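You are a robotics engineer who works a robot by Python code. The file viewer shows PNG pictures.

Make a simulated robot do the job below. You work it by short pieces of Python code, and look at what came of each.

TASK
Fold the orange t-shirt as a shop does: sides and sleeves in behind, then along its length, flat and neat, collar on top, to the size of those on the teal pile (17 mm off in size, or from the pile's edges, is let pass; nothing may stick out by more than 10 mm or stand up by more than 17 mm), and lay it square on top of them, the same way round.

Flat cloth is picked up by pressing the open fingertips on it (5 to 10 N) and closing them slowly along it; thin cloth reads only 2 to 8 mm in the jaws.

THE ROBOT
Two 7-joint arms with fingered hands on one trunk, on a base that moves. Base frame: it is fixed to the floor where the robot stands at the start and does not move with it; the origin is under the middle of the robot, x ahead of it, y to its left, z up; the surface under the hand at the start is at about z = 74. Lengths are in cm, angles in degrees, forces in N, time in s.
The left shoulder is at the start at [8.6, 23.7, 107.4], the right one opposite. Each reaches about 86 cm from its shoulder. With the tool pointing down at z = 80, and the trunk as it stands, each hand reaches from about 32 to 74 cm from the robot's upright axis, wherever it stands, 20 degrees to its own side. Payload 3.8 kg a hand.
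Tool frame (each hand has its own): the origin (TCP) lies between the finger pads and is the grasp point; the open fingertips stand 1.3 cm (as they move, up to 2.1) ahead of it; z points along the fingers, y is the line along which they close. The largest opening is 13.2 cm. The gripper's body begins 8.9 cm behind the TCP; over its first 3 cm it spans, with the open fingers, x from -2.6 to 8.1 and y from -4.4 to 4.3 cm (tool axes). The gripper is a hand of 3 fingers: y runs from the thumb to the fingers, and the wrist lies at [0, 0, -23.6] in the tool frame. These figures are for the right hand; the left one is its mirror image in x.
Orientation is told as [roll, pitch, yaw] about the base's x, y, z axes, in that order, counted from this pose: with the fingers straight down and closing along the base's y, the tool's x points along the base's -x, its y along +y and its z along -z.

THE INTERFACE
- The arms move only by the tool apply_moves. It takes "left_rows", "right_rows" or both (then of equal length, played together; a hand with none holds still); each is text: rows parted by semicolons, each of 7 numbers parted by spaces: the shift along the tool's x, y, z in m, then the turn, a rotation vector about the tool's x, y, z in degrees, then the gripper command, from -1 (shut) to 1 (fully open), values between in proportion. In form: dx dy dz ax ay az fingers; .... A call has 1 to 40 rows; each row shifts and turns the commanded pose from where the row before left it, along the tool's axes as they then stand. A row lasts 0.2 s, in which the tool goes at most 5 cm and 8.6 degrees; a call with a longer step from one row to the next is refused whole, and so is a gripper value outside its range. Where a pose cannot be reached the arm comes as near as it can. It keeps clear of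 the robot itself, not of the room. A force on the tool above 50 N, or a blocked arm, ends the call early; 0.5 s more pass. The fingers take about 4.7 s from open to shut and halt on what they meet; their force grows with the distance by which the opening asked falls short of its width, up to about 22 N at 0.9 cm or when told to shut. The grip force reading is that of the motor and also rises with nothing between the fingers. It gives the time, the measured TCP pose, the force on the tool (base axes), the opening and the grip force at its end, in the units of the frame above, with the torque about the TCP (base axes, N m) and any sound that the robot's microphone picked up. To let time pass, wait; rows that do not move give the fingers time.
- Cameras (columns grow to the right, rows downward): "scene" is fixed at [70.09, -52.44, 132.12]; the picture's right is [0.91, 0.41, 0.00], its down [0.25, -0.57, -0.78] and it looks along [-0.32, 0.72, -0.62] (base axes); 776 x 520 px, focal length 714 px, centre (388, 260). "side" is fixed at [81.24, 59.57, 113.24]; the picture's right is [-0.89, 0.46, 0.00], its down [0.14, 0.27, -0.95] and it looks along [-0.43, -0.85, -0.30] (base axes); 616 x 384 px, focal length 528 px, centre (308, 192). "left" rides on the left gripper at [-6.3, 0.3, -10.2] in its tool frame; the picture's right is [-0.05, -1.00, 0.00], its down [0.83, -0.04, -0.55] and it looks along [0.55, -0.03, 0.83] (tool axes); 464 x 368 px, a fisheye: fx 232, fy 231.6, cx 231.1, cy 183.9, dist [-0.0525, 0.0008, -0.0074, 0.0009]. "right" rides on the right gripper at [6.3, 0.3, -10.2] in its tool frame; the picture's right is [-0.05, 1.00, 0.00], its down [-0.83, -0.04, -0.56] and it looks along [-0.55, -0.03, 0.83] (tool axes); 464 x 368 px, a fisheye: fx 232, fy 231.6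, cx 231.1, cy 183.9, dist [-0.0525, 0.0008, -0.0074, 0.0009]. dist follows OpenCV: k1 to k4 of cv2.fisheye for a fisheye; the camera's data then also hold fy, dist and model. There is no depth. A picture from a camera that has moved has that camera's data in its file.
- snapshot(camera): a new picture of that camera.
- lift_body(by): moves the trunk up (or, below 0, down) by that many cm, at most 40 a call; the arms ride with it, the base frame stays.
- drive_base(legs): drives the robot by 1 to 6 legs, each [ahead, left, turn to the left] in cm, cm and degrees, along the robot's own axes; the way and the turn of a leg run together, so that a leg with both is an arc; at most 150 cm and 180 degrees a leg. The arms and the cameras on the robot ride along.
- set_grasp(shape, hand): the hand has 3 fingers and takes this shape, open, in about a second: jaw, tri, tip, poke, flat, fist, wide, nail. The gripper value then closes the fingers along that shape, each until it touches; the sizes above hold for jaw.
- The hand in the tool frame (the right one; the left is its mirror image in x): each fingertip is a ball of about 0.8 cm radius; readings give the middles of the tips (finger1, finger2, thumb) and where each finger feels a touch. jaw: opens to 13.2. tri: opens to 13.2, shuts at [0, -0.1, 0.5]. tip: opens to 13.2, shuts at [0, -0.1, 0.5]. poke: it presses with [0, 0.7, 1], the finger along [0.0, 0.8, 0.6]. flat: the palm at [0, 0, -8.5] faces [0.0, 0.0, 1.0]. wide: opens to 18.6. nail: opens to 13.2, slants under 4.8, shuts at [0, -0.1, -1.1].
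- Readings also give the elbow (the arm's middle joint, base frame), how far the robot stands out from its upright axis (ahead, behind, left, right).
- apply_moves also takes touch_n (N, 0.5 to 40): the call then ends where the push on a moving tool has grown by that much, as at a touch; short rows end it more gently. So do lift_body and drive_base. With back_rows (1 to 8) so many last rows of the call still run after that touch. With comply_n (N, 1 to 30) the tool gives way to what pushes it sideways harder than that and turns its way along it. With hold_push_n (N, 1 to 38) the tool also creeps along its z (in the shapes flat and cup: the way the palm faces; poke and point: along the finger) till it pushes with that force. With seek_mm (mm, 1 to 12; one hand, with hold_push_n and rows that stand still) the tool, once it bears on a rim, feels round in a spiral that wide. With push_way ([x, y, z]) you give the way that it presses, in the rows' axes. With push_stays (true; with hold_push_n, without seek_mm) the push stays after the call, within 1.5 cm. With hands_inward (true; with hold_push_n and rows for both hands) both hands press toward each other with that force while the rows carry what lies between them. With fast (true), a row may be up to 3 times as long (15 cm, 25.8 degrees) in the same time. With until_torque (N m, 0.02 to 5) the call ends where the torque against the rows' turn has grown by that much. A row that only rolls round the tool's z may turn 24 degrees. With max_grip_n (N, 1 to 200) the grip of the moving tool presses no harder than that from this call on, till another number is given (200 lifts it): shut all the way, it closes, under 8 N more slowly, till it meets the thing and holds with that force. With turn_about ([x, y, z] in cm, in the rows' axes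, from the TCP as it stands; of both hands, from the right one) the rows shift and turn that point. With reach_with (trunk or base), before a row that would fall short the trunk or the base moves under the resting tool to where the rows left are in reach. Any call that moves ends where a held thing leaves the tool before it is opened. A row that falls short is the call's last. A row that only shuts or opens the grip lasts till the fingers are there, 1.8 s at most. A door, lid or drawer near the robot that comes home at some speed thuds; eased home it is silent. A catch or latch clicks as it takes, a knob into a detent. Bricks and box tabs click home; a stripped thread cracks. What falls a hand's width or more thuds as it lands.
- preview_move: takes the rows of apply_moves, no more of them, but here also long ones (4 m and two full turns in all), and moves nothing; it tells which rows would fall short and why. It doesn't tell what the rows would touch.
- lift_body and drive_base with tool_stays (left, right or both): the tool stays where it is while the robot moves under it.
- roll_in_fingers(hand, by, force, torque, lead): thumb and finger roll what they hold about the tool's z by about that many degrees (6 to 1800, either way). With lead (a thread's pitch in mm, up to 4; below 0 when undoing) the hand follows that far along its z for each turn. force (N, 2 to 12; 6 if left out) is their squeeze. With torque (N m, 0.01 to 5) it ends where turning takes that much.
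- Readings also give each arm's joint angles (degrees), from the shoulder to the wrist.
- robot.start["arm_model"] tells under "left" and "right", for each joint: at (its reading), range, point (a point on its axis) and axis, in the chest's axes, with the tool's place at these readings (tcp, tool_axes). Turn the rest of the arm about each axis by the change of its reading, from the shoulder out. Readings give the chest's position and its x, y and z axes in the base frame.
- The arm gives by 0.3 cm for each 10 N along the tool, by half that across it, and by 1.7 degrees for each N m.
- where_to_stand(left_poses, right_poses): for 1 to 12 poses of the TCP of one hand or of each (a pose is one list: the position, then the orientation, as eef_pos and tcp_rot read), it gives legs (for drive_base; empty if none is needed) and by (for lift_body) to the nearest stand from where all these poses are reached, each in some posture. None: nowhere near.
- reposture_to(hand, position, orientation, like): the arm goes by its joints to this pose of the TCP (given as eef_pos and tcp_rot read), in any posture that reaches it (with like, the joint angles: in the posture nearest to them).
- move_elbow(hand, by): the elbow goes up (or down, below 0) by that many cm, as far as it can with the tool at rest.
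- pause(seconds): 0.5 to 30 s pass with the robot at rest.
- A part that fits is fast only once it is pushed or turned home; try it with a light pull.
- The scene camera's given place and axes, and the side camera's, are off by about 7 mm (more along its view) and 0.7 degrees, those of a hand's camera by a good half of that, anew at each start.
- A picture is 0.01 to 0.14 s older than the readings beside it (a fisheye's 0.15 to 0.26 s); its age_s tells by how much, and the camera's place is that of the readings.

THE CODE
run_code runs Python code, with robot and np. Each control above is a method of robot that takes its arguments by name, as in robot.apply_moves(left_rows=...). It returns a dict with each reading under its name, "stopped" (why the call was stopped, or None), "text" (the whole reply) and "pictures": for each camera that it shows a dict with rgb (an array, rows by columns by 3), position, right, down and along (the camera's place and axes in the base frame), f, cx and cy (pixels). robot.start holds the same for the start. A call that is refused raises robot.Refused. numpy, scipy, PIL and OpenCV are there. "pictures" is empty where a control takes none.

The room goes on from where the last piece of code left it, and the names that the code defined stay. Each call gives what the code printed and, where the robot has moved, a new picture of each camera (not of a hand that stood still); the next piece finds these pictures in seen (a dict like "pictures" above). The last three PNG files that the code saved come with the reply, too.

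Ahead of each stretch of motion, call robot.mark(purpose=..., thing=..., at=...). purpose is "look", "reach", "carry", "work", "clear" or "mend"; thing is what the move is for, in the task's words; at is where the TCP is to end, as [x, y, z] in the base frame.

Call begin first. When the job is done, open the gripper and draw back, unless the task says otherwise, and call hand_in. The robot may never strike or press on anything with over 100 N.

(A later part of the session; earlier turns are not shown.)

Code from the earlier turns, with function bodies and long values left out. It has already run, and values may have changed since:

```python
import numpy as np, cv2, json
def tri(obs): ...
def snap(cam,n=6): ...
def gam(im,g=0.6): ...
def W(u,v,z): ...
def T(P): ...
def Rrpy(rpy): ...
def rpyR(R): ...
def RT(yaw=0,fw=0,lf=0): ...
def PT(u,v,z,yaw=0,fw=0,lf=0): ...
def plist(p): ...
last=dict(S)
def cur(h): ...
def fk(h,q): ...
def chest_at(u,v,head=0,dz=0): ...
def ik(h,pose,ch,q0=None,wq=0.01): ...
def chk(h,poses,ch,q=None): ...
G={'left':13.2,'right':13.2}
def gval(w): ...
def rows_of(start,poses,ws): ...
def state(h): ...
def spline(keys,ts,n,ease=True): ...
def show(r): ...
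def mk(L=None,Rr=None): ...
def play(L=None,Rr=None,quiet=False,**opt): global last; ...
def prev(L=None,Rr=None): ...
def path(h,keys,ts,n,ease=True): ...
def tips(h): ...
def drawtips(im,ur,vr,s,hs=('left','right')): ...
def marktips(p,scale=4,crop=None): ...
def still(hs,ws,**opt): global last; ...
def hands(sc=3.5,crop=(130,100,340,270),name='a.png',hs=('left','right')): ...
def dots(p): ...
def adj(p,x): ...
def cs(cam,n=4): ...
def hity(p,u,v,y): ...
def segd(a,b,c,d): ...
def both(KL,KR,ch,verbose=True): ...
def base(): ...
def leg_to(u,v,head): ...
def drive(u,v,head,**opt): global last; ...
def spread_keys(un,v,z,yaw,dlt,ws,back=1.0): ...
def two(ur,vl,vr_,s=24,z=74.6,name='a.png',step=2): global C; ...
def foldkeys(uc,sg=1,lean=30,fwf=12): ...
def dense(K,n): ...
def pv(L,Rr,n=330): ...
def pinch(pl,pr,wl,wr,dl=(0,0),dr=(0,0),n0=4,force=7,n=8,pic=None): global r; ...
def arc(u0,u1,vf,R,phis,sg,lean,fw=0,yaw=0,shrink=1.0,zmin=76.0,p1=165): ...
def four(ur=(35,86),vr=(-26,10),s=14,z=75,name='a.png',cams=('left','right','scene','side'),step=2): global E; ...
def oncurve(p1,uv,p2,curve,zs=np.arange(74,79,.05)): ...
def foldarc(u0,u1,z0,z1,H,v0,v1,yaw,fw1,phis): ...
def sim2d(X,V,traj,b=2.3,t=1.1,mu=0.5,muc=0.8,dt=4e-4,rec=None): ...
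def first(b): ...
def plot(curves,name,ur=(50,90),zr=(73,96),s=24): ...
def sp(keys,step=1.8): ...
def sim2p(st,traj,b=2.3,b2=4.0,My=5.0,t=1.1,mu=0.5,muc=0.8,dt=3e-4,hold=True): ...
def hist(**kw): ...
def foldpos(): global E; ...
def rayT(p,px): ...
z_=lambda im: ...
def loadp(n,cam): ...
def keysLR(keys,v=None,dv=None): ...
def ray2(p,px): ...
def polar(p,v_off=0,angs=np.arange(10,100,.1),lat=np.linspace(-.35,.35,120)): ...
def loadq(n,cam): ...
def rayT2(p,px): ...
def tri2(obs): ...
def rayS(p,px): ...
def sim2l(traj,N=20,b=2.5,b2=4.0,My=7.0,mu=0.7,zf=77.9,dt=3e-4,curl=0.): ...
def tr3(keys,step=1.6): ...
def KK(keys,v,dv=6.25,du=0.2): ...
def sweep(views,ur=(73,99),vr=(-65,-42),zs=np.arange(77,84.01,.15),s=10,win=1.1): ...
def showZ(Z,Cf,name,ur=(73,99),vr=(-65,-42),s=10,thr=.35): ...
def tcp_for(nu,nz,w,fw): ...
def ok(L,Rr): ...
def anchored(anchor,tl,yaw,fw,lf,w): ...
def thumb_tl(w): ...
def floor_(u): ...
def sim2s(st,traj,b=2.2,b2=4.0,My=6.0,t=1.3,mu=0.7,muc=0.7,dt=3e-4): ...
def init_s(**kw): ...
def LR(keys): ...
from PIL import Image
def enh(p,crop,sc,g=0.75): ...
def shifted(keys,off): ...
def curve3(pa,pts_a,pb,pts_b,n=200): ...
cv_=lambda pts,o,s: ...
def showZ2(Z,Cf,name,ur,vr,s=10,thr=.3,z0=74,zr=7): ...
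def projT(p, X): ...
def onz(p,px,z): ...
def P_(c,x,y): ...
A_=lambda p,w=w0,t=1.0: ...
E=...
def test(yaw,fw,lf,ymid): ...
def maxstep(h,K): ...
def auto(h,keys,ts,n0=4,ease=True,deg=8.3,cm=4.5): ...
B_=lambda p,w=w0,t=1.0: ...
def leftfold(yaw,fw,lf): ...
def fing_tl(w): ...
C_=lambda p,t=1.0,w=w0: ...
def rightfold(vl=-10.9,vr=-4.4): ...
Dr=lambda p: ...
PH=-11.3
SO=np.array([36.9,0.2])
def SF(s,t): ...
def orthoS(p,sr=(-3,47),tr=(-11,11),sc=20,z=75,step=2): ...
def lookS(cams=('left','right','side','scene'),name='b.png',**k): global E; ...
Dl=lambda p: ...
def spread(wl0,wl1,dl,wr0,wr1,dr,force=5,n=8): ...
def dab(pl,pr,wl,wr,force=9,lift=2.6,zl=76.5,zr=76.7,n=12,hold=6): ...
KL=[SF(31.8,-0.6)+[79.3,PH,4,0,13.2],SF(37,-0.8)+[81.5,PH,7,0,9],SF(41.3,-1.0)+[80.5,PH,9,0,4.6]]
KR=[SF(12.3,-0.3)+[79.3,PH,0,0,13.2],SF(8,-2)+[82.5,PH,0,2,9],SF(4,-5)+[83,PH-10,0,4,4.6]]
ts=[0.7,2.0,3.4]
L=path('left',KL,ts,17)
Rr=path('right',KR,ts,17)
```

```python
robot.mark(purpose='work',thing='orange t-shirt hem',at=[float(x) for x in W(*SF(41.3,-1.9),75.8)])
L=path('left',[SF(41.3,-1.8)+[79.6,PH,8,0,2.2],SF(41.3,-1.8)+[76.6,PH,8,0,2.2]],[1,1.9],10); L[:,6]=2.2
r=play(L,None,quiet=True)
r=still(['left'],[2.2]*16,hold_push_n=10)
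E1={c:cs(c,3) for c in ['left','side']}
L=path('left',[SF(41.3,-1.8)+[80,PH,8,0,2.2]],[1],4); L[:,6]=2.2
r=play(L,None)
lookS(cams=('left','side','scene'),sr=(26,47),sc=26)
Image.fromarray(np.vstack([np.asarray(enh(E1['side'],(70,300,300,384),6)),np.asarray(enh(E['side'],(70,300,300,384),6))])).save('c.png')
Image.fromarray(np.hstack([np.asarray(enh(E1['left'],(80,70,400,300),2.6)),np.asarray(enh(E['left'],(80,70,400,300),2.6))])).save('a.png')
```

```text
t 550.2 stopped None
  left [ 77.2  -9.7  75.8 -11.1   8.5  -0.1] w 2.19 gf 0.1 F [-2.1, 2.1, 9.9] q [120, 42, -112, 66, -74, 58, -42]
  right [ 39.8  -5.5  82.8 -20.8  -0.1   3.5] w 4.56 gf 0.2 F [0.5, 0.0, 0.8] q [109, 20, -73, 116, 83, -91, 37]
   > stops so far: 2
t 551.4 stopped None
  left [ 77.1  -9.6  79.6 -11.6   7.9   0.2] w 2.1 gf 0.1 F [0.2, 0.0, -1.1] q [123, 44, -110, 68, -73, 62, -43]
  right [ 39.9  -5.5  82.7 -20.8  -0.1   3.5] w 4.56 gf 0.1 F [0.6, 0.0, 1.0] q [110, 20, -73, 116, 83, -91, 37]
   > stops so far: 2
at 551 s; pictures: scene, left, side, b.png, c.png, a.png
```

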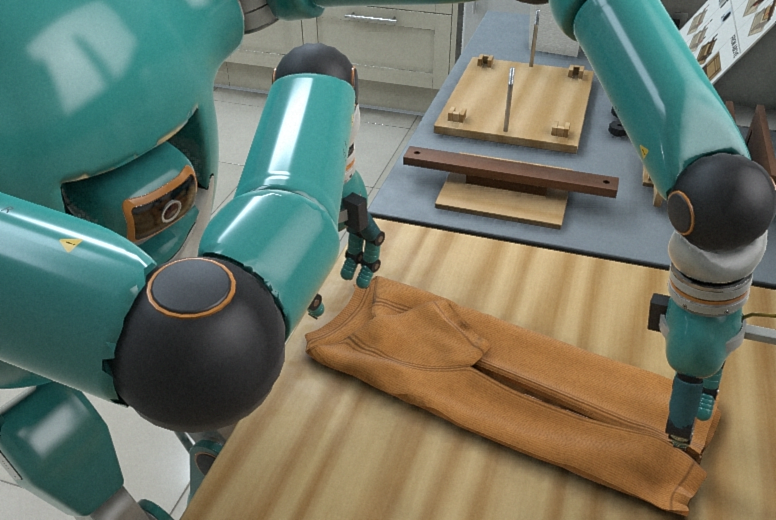

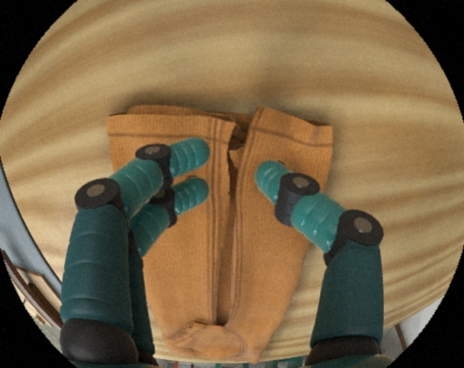

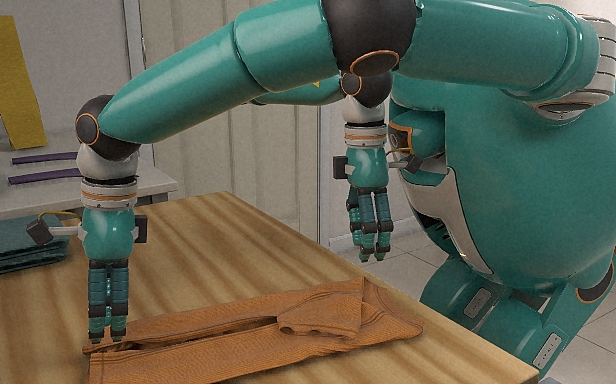

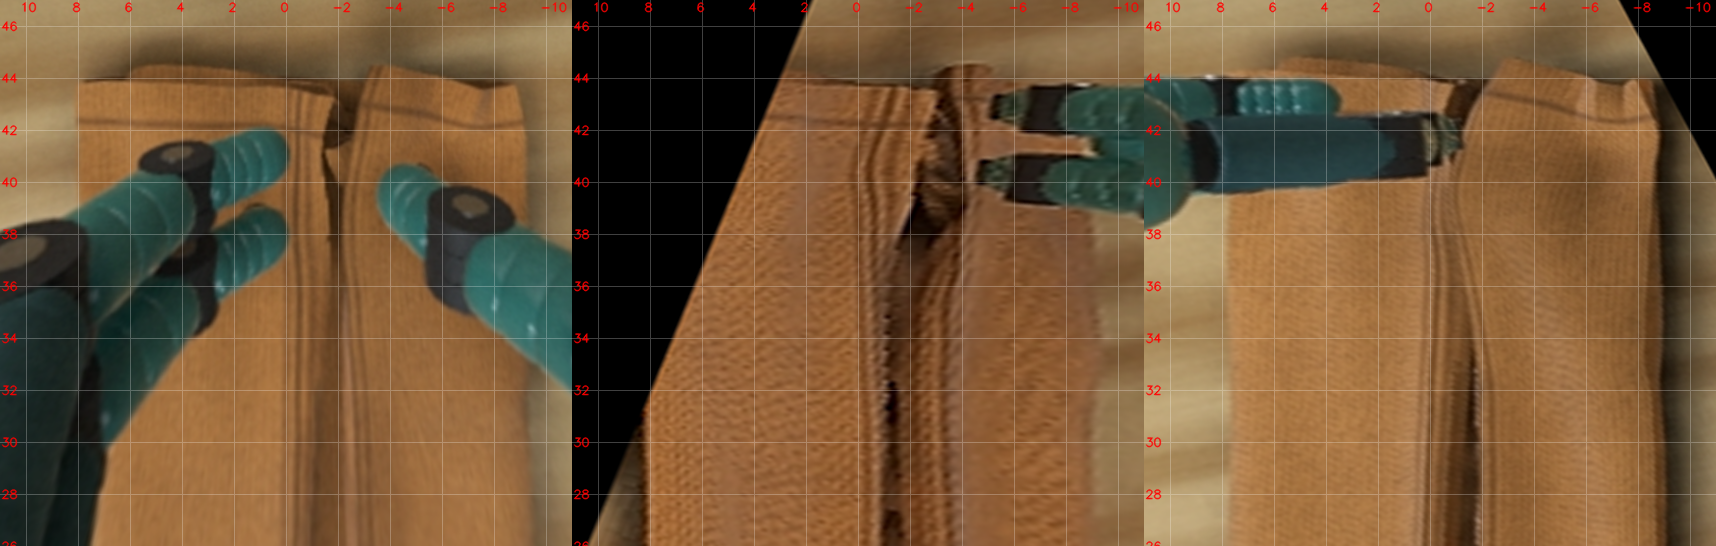

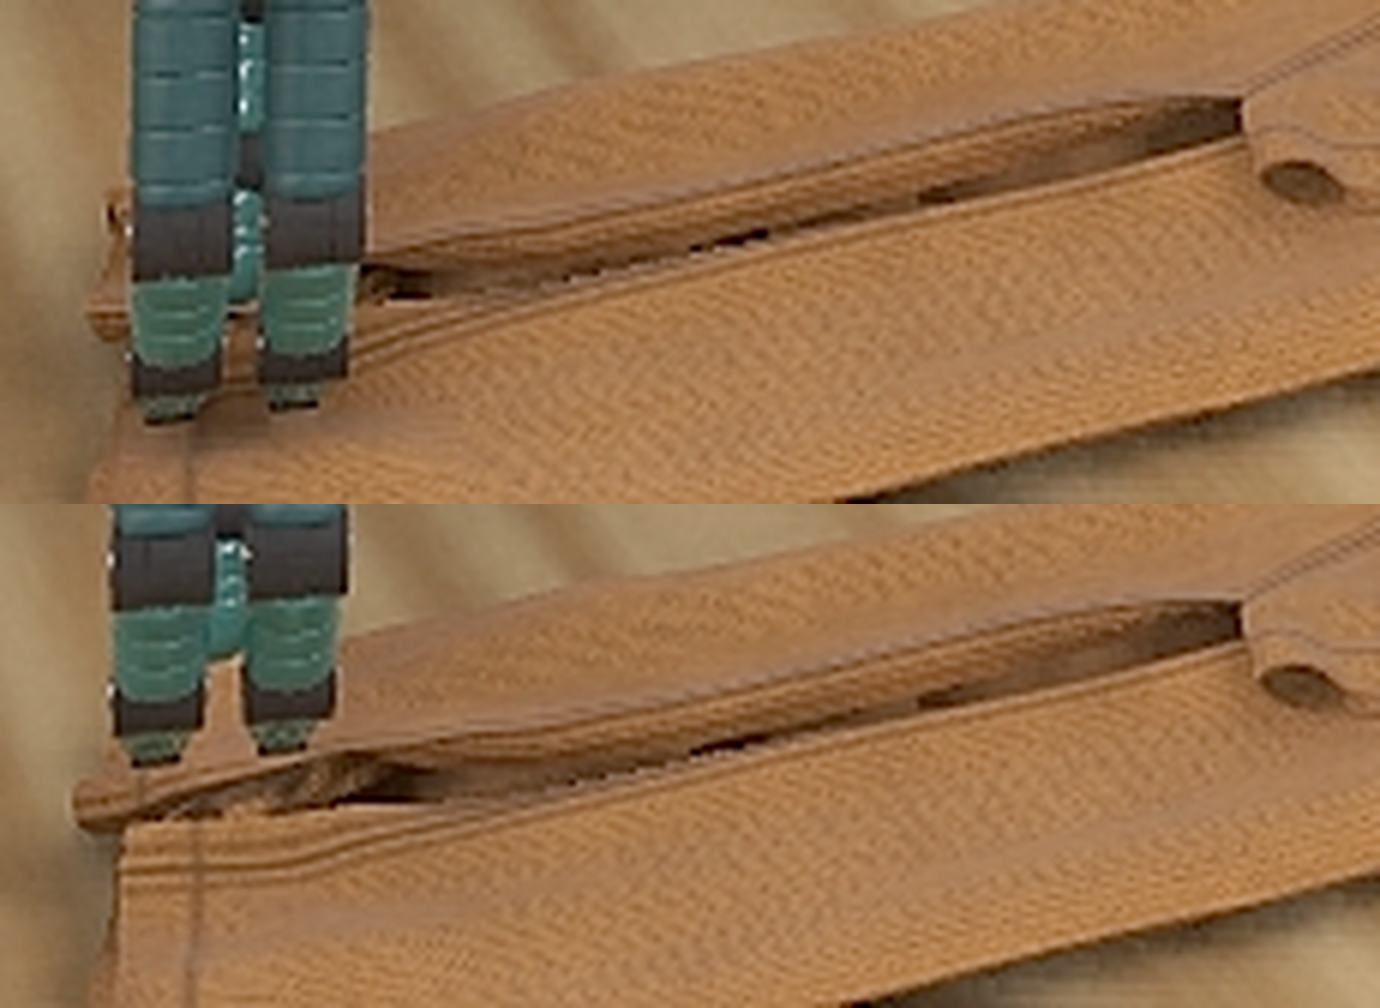

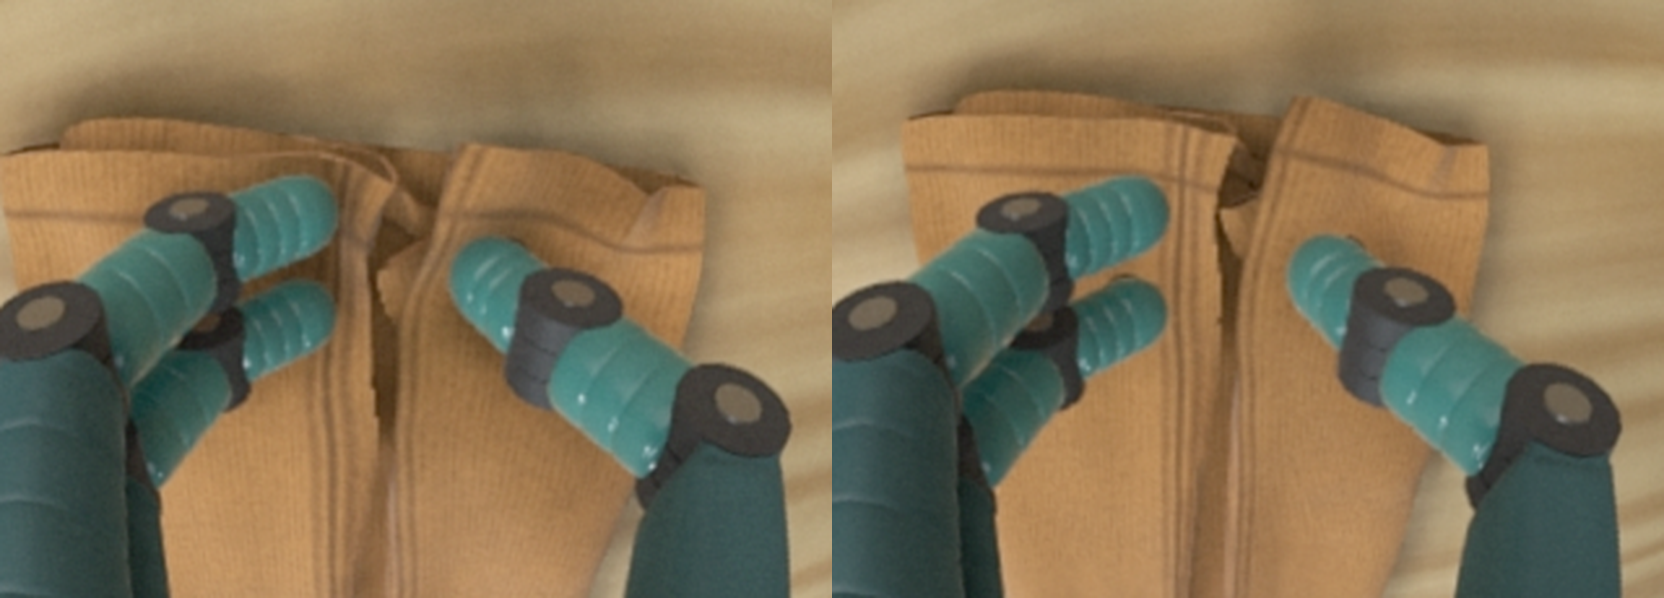

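```python
robot.mark(purpose='reach',thing='orange t-shirt shoulders',at=[float(x) for x in W(*SF(3.3,0),75.6)])
r=drive(1.5,7.0,PH)
print(state('left'),state('right'))
KL=[SF(20,9)+[84,PH+45,8,-4,3.0],SF(3.4,6.1)+[80.5,PH+90,7,-4,4.0]]
KR=[SF(-2,-5)+[83,PH-50,3,4,4.0],SF(3.4,-6.5)+[80.5,PH-90,7,4,4.0]]
ts=[1.7,3.4]
L=path('left',KL,ts,19);Rr=path('right',KR,ts,19)
print(maxstep('left',L),maxstep('right',Rr))
if ok(L,Rr):
    r=play(L,Rr); lookS(cams=('left','right','side'),sr=(-4,14),sc=26,step=1)
    print(tips('left'),tips('right'))
else: print(pv(L,Rr))
```

```text
leg [-11.9  13.5   1.8]
t 553.3 stopped None
  left [68.5  7.8 79.5 -9.9  7.9  0.4] w 2.16 gf 0.0 F [0.4, 0.2, -0.7] q [123, 44, -110, 68, -73, 62, -43]
  right [ 31.1  10.8  82.7 -19.5  -0.3   3.6] w 4.56 gf 0.1 F [0.5, 0.1, 0.7] q [109, 20, -73, 116, 83, -91, 37]
   > stops so far: 2
  base [  1.35   6.97 -11.1 ] chest [  5.49   5.73 107.78]
[68.46  7.83 79.48 -9.88  7.89  0.44  2.2 ] [ 31.15  10.82  82.72 -19.54  -0.31   3.61   4.6 ]
(np.float64(2.3515360762017954), np.float64(5.516123173440161)) (np.float64(2.379958274714419), np.float64(5.12548043066377))
t 558.1 stopped None
  left [41.4  5.6 80.6 78.8  7.1 -4. ] w 3.93 gf 0.1 F [0.2, 0.0, -0.8] q [144, 47, -123, 129, -94, 45, 106]
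  right [  38.9   -6.6   80.5 -101.3    7.1    4.1] w 3.99 gf 0.1 F [0.1, 0.2, 0.5] q [94, 51, -67, 128, 74, -89, 96]
   > stops so far: 2
[[39.07  7.29 79.62]
 [38.48  4.92 79.74]
 [44.18  5.04 80.6 ]] [[41.82 -6.03 80.51]
 [41.41 -8.38 80.23]
 [36.11 -6.04 79.85]]
at 558 s; pictures: scene, right, left, side, b.png
```

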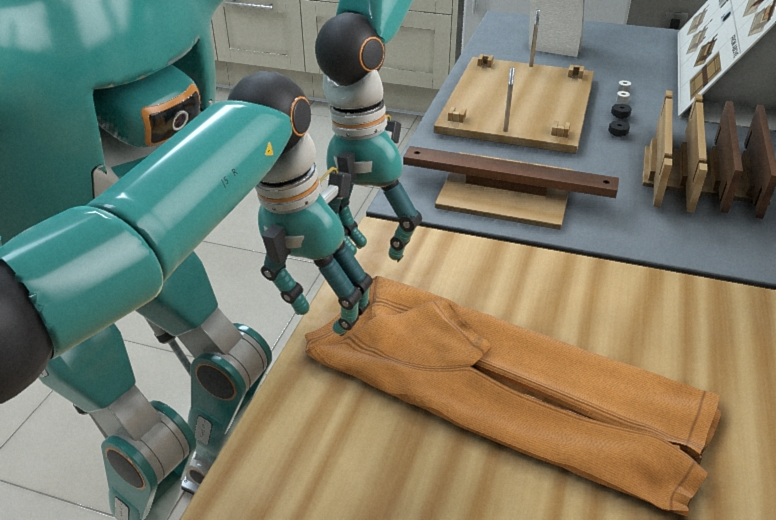

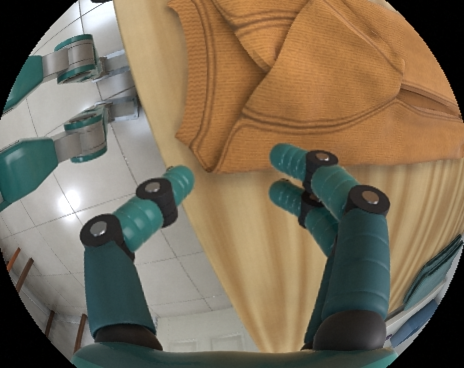

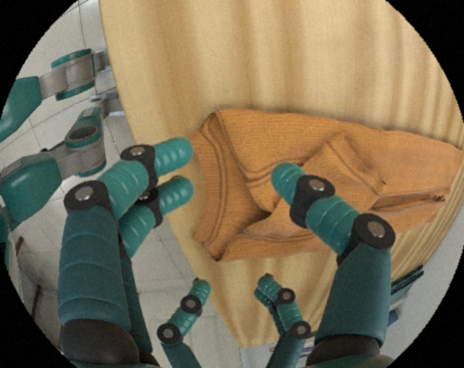

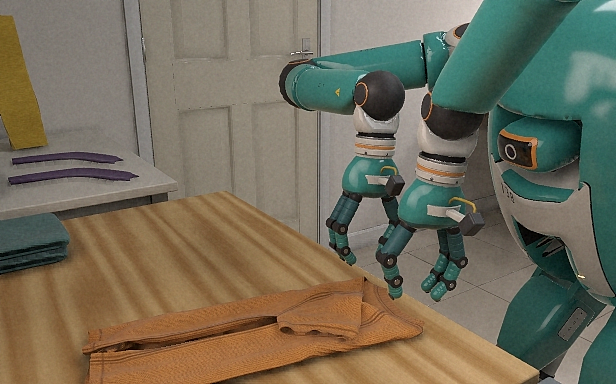

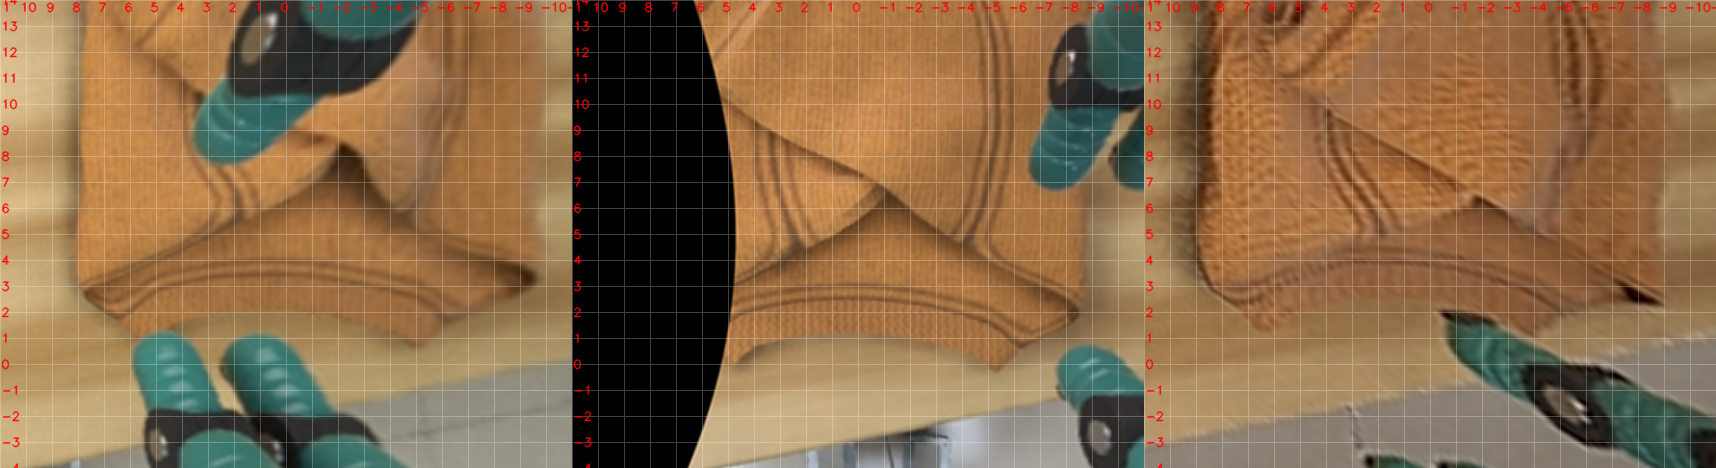

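```python
print(state('left'),state('right'),base())
```

```text
[41.39  5.62 80.56 78.77  7.06 -3.96  4.  ] [  38.85   -6.64   80.54 -101.29    7.12    4.1     4.  ] [  1.32   7.03 -11.1 ]
at 558 s; pictures: none, as the robot has not moved
```

```python
lookS(sr=(-4,48),tr=(-13,13),sc=14,z=75,step=2)
hands(sc=2.2,crop=(0,0,464,368),name='a.png')
Image.fromarray(np.hstack([cv2.resize(E['scene']['rgb'],(776,520)),cv2.resize(E['side']['rgb'],(834,520))])).save('c.png')
print(tips('left'),tips('right'))
```

```text
[[39.07  7.29 79.62]
 [38.48  4.92 79.74]
 [44.18  5.04 80.6 ]] [[41.82 -6.03 80.51]
 [41.41 -8.38 80.23]
 [36.11 -6.04 79.85]]
at 558 s; pictures: b.png, c.png
```

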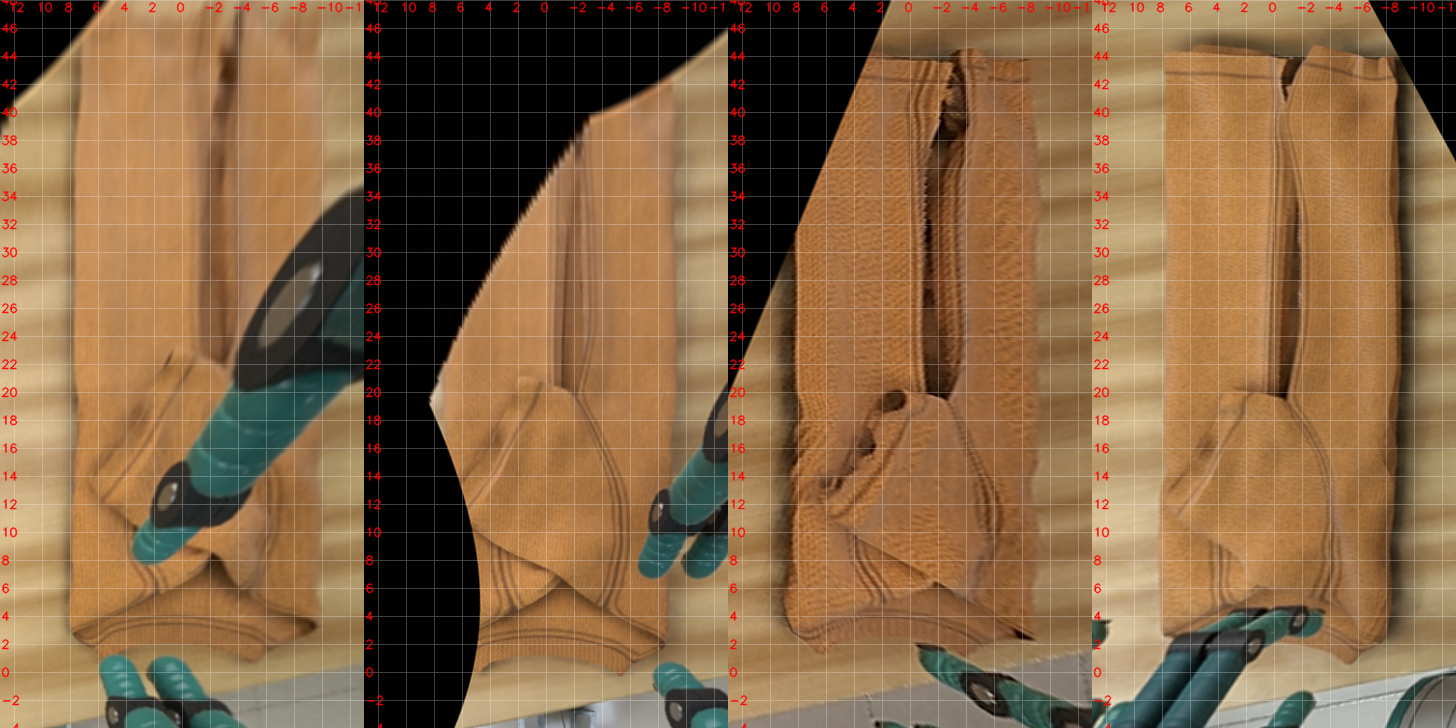

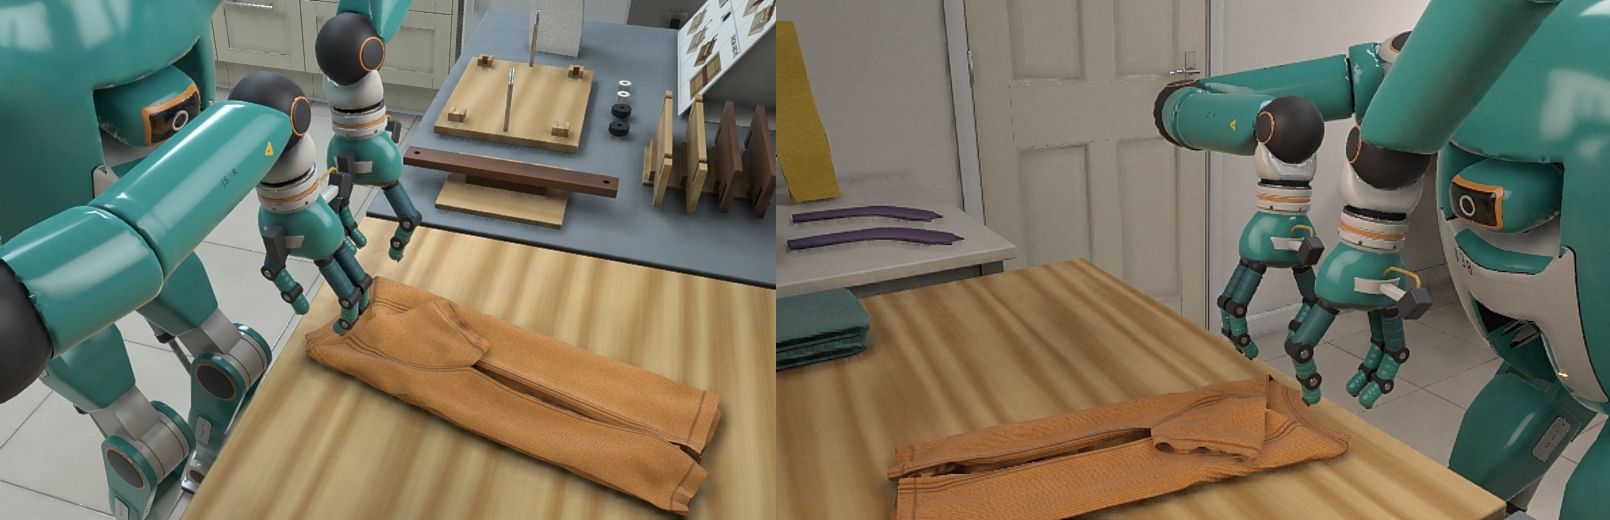

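```python
aS=np.radians(PH); dS=np.array([np.cos(aS),np.sin(aS)])
def toS(p):
    d=np.array(p[:2])-np.array(SO); return np.array([d@dS,d@np.array([-dS[1],dS[0]])]+list(p[2:]))
def tiltS(fw,lf):
    "tilt given along the strip -> table frame"
    return [fw*np.cos(aS)-lf*np.sin(aS),fw*np.sin(aS)+lf*np.cos(aS)]
pl=SF(3.5,6.1)+[76.6,78.7]+tiltS(5,-2)
pr=SF(3.3,-6.4)+[76.7,-101.3]+tiltS(6,3)
print(pl,pr)
robot.mark(purpose="reach",thing="orange t-shirt (shoulders)",at=[float(x) for x in W(pl[0],pl[1],75.8)])
print(pinch(pl,pr,4,4,dl=tuple(1.9*dS),dr=tuple(1.9*dS),n0=4,force=7,n=8))
print([toS(t).round(2) for t in tips('left')],[toS(t).round(2) for t in tips('right')])
```

```text
[np.float64(41.527422784792506), np.float64(5.495937912285528), 76.6, 78.7, np.float64(4.51118100424803), np.float64(-2.9409600383058145)] [np.float64(38.881973050051705), np.float64(-6.722556090698632), 76.7, -101.3, np.float64(6.471526384007231), np.float64(1.7661671101847327)]
t 561.0 stopped None
  left [41.5  5.4 75.6 78.7  4.3 -3. ] w 4.11 gf 0.0 F [-0.4, 0.8, 6.3] q [136, 43, -124, 124, -97, 44, 106]
  right [  38.9   -6.7   75.8 -101.1    6.1    1.7] w 4.05 gf 0.0 F [-0.2, -0.9, 7.0] q [91, 48, -71, 124, 68, -88, 95]
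   > left_touch: [[-1.62, 2.69, 1.41], -, -]
   > right_touch: [-, -, [-0.46, -3.07, 1.44]]
   > stops so far: 2
t 563.3 stopped None
  left [43.4  4.9 75.4 78.7  4.5 -3.1] w 1.05 gf 22.2 F [-2.4, 0.3, 7.7] q [135, 43, -124, 120, -95, 44, 101]
  right [  40.9   -7.    75.6 -101.1    6.5    1.6] w 0.78 gf 21.9 F [-1.7, 0.7, 6.6] q [91, 48, -71, 121, 68, -87, 92]
   > left_touch: [[-1.64, 0.84, 1.3], -, -]
   > stops so far: 2
True
[array([ 4.53,  7.11, 74.84]), array([ 4.55,  4.65, 75.04]), array([ 6.09,  5.94, 75.42])] [array([ 6.08, -5.18, 75.42]), array([ 6.01, -7.54, 75.22]), array([ 4.76, -6.24, 75.36])]
at 563 s; pictures: scene, right, left, side, a.png
```

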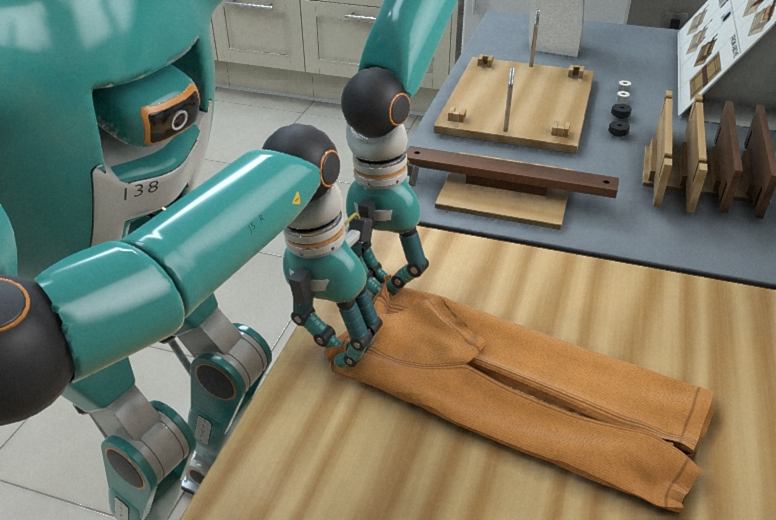

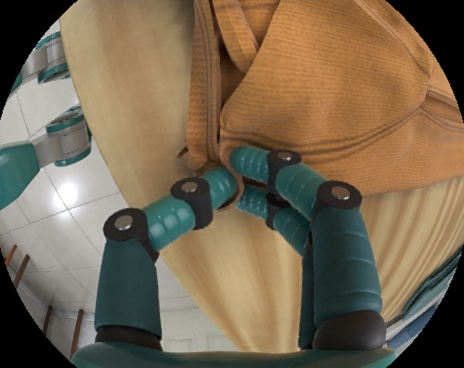

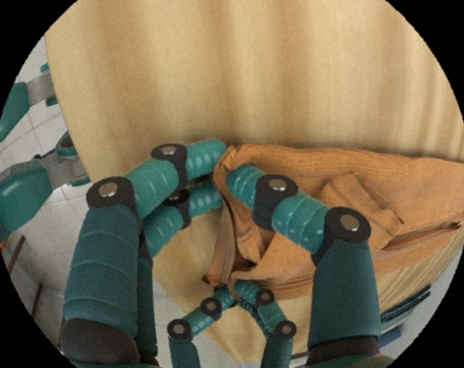

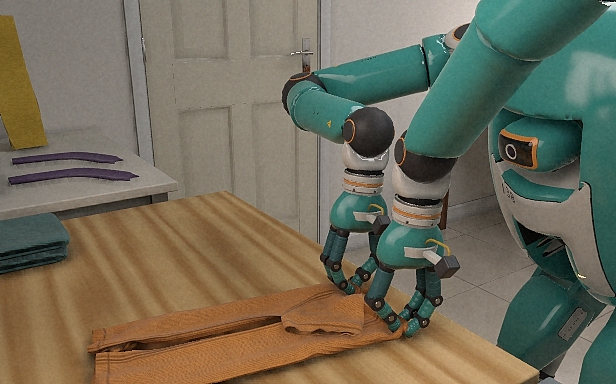

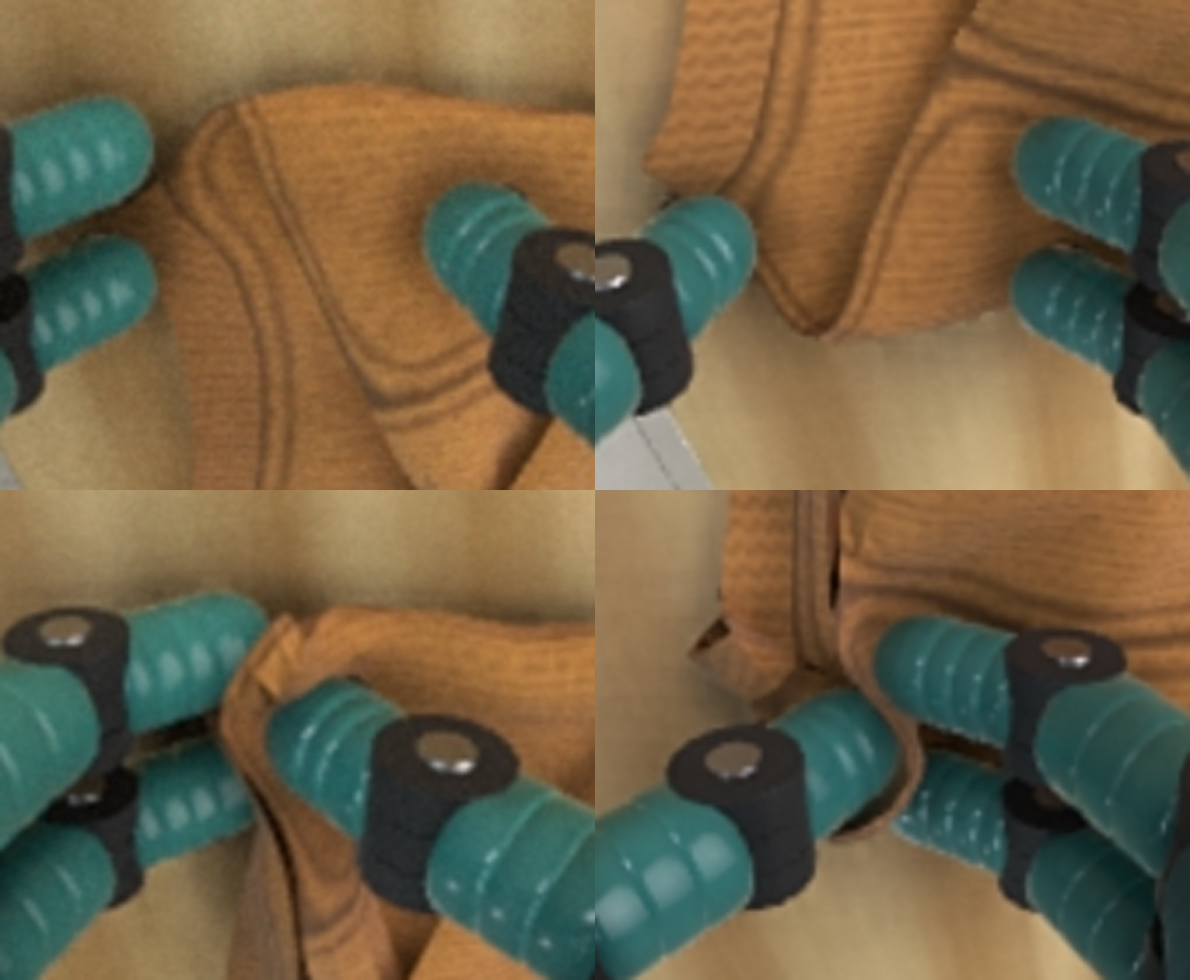

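```python
def kS(h,s,t,z,fw,lf=0,w=0,dyaw=0):
    return SF(s,t)+[z,(78.7 if h=='left' else -101.3)+dyaw]+tiltS(fw,lf)+[w]
print(toS(state('left')).round(2),toS(state('right')).round(2))
robot.mark(purpose="work",thing="orange t-shirt (fold along its length)",at=[float(x) for x in W(*SF(40.5,0),77.2)])
L=path('left',[kS('left',5.6,6.0,78,4,-2),kS('left',7.5,6.0,81.5,2,-2)],[1,2],6)
Rr=path('right',[kS('right',5.6,-6.3,78.2,5,3),kS('right',7.5,-6.3,81.6,2,3)],[1,2],6)
print(ok(L,Rr),maxstep('left',L))
play(L,Rr)
hands(sc=3,crop=(110,70,360,290))
Image.fromarray(np.hstack([np.array(enh(cs('scene'),(270,220,740,520),2)),np.array(enh(cs('side'),(60,184,480,384),3))])).save('b.png')
```

```text
[ 5.45  5.9  75.41 78.7   4.47 -3.14  0.  ] [   5.34   -6.32   75.56 -101.15    6.52    1.57    0.  ]
True (np.float64(1.735315597118407), np.float64(0.875337302785326))
t 565.6 stopped None
  left [45.5  4.7 81.2 78.7  1.6 -2.1] w 0.81 gf 21.9 F [-0.2, -0.3, -1.1] q [139, 49, -118, 116, -78, 51, 85]
  right [  43.1   -7.6   81.2 -101.2    2.5    2.5] w 0.72 gf 21.5 F [0.0, 0.6, 0.4] q [96, 49, -65, 115, 80, -91, 86]
   > stops so far: 2
at 566 s; pictures: scene, right, left, side, a.png
```

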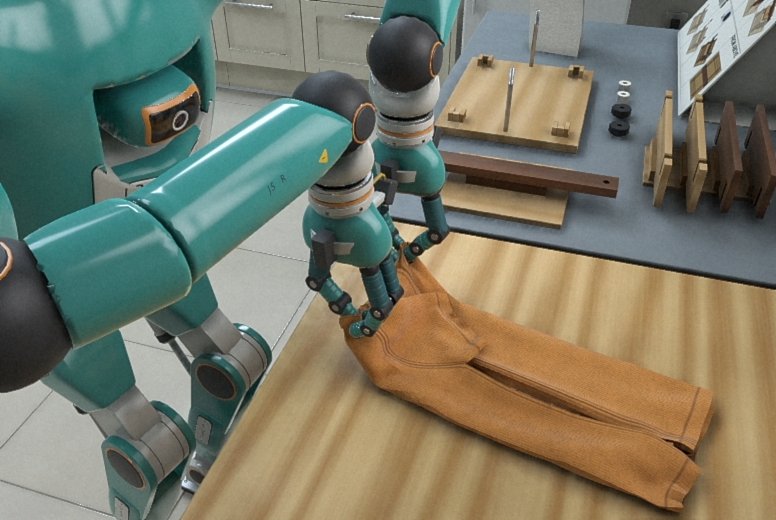

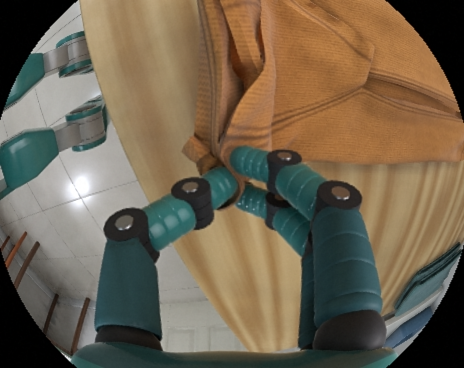

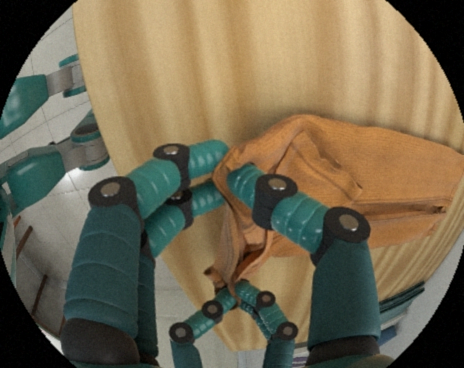

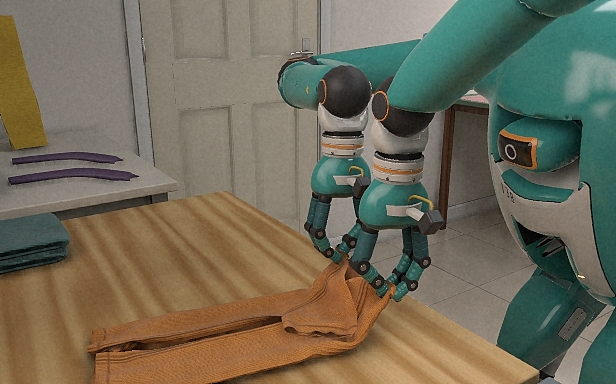

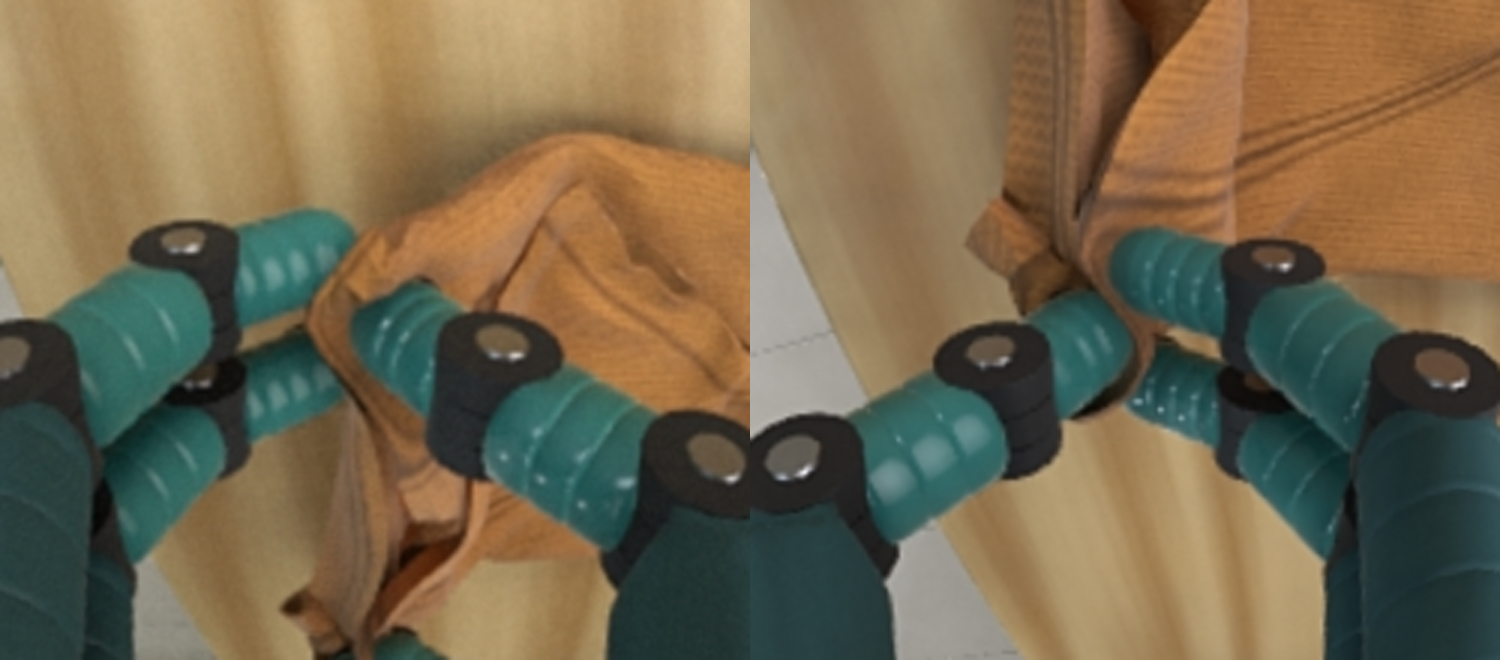

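```python
for fwe in (-20,-25,-30,-35):
  for se in (41,44):
    L=auto('left',[kS('left',13.5,5.8,86,-5,-2),kS('left',32-14.6,5.6,88,-15,-2),kS('left',se-14.6,5.5,77.2,fwe,-2)],[1,1.6,3],n0=16)
    Rr=path('right',[kS('right',13.5,-6.5,86,-5,3),kS('right',32-14.6,-6.7,88,-15,3),kS('right',se-14.6,-6.8,77.2,fwe,3)],[1,1.6,3],len(L))
    t=robot.preview_move(**mk(L,Rr))['text']
    print(fwe,se,t[:330].replace('\n',' '))
```

```text
-20 41 left hand would fall short: row 14, 15, 16 (row 14: the arm is stretched; short by 1.4 cm and 0.0 degrees; the last pose is in reach with the trunk moved by -10.0 cm; with reach_with the robot looks for a place from which the rows are in reach) right hand would fall short: row 14, 15, 16 (row 14: the arm is stretched; short by 1
-20 44 left hand would fall short: row 13, 14, 15, 16 (row 13: the arm is stretched; short by 1.3 cm and 0.0 degrees; no clear posture reaches the last pose from here; it does with the base 10.0 cm ahead and 0.0 to the left and the trunk moved by -15.0; it does with the tool turned by [-2.0, -30.0, 1.0] degrees about the base axes; wit
-25 41 left hand would fall short: row 13, 14, 15, 16 (row 13: the arm is stretched; short by 1.1 cm and 1.0 degrees; no clear posture reaches the last pose from here; it does with the base 10.0 cm ahead and 0.0 to the left; it does with the tool turned by [-2.0, -30.0, 1.0] degrees about the base axes; with reach_with the robot looks 
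-25 44 left hand would fall short: row 13, 14, 15, 16 (row 13: the arm is stretched; short by 3.0 cm and 1.0 degrees; no clear posture reaches the last pose from here; it does with the base 10.0 cm ahead and 0.0 to the left and the trunk moved by -15.0; it does with the tool turned by [-2.0, -30.0, 1.0] degrees about the base axes; wit
-30 41 left hand would fall short: row 13, 14, 15, 16 (row 13: the arm is stretched; short by 2.3 cm and 2.0 degrees; no clear posture reaches the last pose from here; it does with the base 10.0 cm ahead and 0.0 to the left and the trunk moved by -15.0; it does with the tool turned by [-2.0, -30.0, 1.0] degrees about the base axes; wit
-30 44 left hand would fall short: row 12, 13, 14, 15, 16 (row 12: the arm is stretched; short by 0.8 cm and 1.0 degrees; no clear posture reaches the last pose from here; it does with the base 10.0 cm ahead and 0.0 to the left and the trunk moved by -30.0; with reach_with the robot looks for a place from which the rows are in reach) r
-35 41 left hand would fall short: row 12, 13, 14, 15, 16 (row 12: the arm is stretched; short by 0.4 cm and 1.0 degrees; no clear posture reaches the last pose from here; it does with the base 10.0 cm ahead and 0.0 to the left and the trunk moved by -15.0; with reach_with the robot looks for a place from which the rows are in reach) r
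-35 44 left hand would fall short: row 12, 13, 14, 15, 16 (row 12: the arm is stretched; short by 1.4 cm and 2.0 degrees; no clear posture reaches the last pose from here; it does with the base 20.0 cm ahead and 0.0 to the left; with reach_with the robot looks for a place from which the rows are in reach) right hand would fall short: r
at 566 s; pictures: scene, side
```

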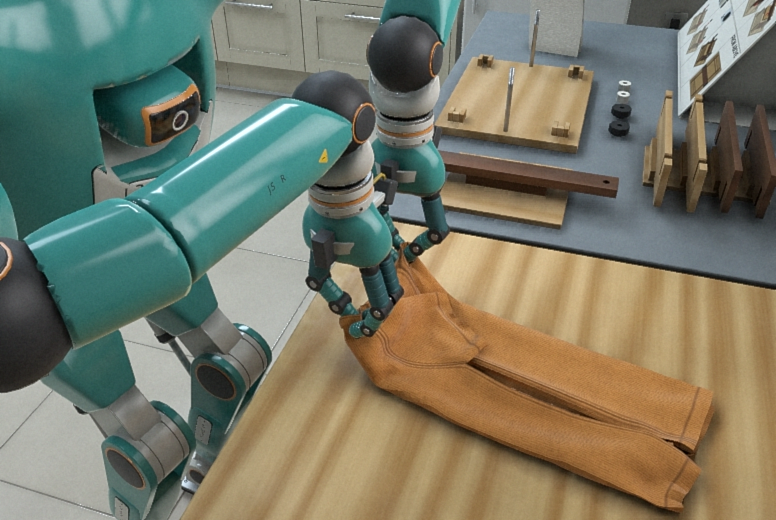

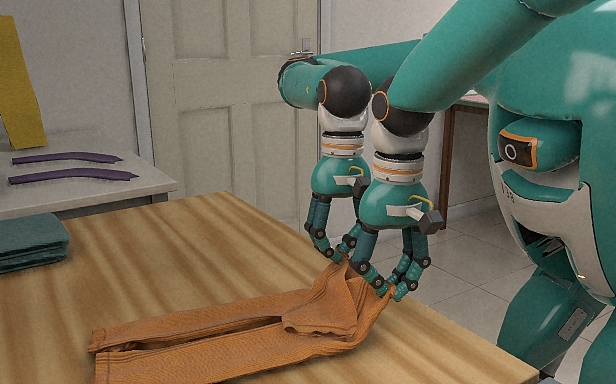

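```python
print(T(last['chest position']), T(robot.start['chest position']) if 'chest position' in robot.start else None)
for fwe in (0,-5,-10,-15):
  for se in (40.5,44):
    L=auto('left',[kS('left',13.5,5.8,86,-3,-2),kS('left',32-14.6,5.6,88,-8,-2),kS('left',se-14.6,5.5,77.2,fwe,-2)],[1,1.6,3],n0=16)
    Rr=path('right',[kS('right',13.5,-6.5,86,-3,3),kS('right',32-14.6,-6.7,88,-8,3),kS('right',se-14.6,-6.8,77.2,fwe,3)],[1,1.6,3],len(L))
    t=robot.preview_move(**mk(L,Rr))['text']
    print(fwe,se,t[:230].replace('\n',' '))
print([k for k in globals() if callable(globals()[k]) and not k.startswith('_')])
```

```text
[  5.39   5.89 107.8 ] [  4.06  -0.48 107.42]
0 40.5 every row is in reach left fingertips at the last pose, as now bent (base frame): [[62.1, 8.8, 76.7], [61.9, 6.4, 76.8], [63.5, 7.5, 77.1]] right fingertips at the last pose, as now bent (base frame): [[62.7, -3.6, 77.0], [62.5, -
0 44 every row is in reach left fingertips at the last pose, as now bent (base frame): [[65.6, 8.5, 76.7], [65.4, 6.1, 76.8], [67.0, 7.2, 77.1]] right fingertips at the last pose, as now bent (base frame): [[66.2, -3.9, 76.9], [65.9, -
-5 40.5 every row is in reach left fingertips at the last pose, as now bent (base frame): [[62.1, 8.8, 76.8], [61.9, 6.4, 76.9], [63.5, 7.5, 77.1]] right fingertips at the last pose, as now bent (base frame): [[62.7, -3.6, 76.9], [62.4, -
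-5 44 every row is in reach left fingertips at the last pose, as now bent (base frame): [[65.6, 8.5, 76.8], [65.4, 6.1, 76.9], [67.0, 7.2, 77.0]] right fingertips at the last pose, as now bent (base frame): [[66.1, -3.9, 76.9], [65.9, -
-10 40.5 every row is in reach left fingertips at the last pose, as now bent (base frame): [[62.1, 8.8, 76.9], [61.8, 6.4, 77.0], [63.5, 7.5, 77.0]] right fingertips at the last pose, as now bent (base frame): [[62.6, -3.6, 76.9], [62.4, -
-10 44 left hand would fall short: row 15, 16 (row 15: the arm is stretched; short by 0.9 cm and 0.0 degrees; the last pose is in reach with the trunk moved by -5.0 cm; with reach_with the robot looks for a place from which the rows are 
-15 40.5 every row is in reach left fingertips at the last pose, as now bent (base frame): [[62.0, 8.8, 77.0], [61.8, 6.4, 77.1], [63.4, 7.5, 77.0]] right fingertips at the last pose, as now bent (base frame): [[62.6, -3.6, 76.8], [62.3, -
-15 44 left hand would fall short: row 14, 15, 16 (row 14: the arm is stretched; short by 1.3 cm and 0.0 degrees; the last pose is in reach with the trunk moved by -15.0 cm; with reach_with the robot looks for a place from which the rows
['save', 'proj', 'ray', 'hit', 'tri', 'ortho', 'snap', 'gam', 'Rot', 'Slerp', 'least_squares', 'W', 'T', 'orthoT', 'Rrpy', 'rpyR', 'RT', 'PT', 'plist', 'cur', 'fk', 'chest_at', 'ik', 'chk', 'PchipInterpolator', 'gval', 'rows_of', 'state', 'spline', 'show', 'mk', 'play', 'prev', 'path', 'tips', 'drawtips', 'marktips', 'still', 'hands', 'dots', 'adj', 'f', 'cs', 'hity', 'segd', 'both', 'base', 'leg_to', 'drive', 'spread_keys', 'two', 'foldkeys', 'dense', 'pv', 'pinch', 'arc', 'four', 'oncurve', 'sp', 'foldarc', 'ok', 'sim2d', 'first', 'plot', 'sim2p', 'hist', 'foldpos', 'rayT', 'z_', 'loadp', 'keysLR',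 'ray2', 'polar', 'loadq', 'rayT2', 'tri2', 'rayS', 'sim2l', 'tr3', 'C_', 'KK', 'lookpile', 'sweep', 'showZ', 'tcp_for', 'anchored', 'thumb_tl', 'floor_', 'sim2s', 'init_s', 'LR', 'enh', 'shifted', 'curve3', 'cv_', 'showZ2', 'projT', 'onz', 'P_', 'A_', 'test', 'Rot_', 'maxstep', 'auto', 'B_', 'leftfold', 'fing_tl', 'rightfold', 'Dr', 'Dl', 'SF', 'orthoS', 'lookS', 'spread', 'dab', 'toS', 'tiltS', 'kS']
at 566 s; pictures: scene, side
```

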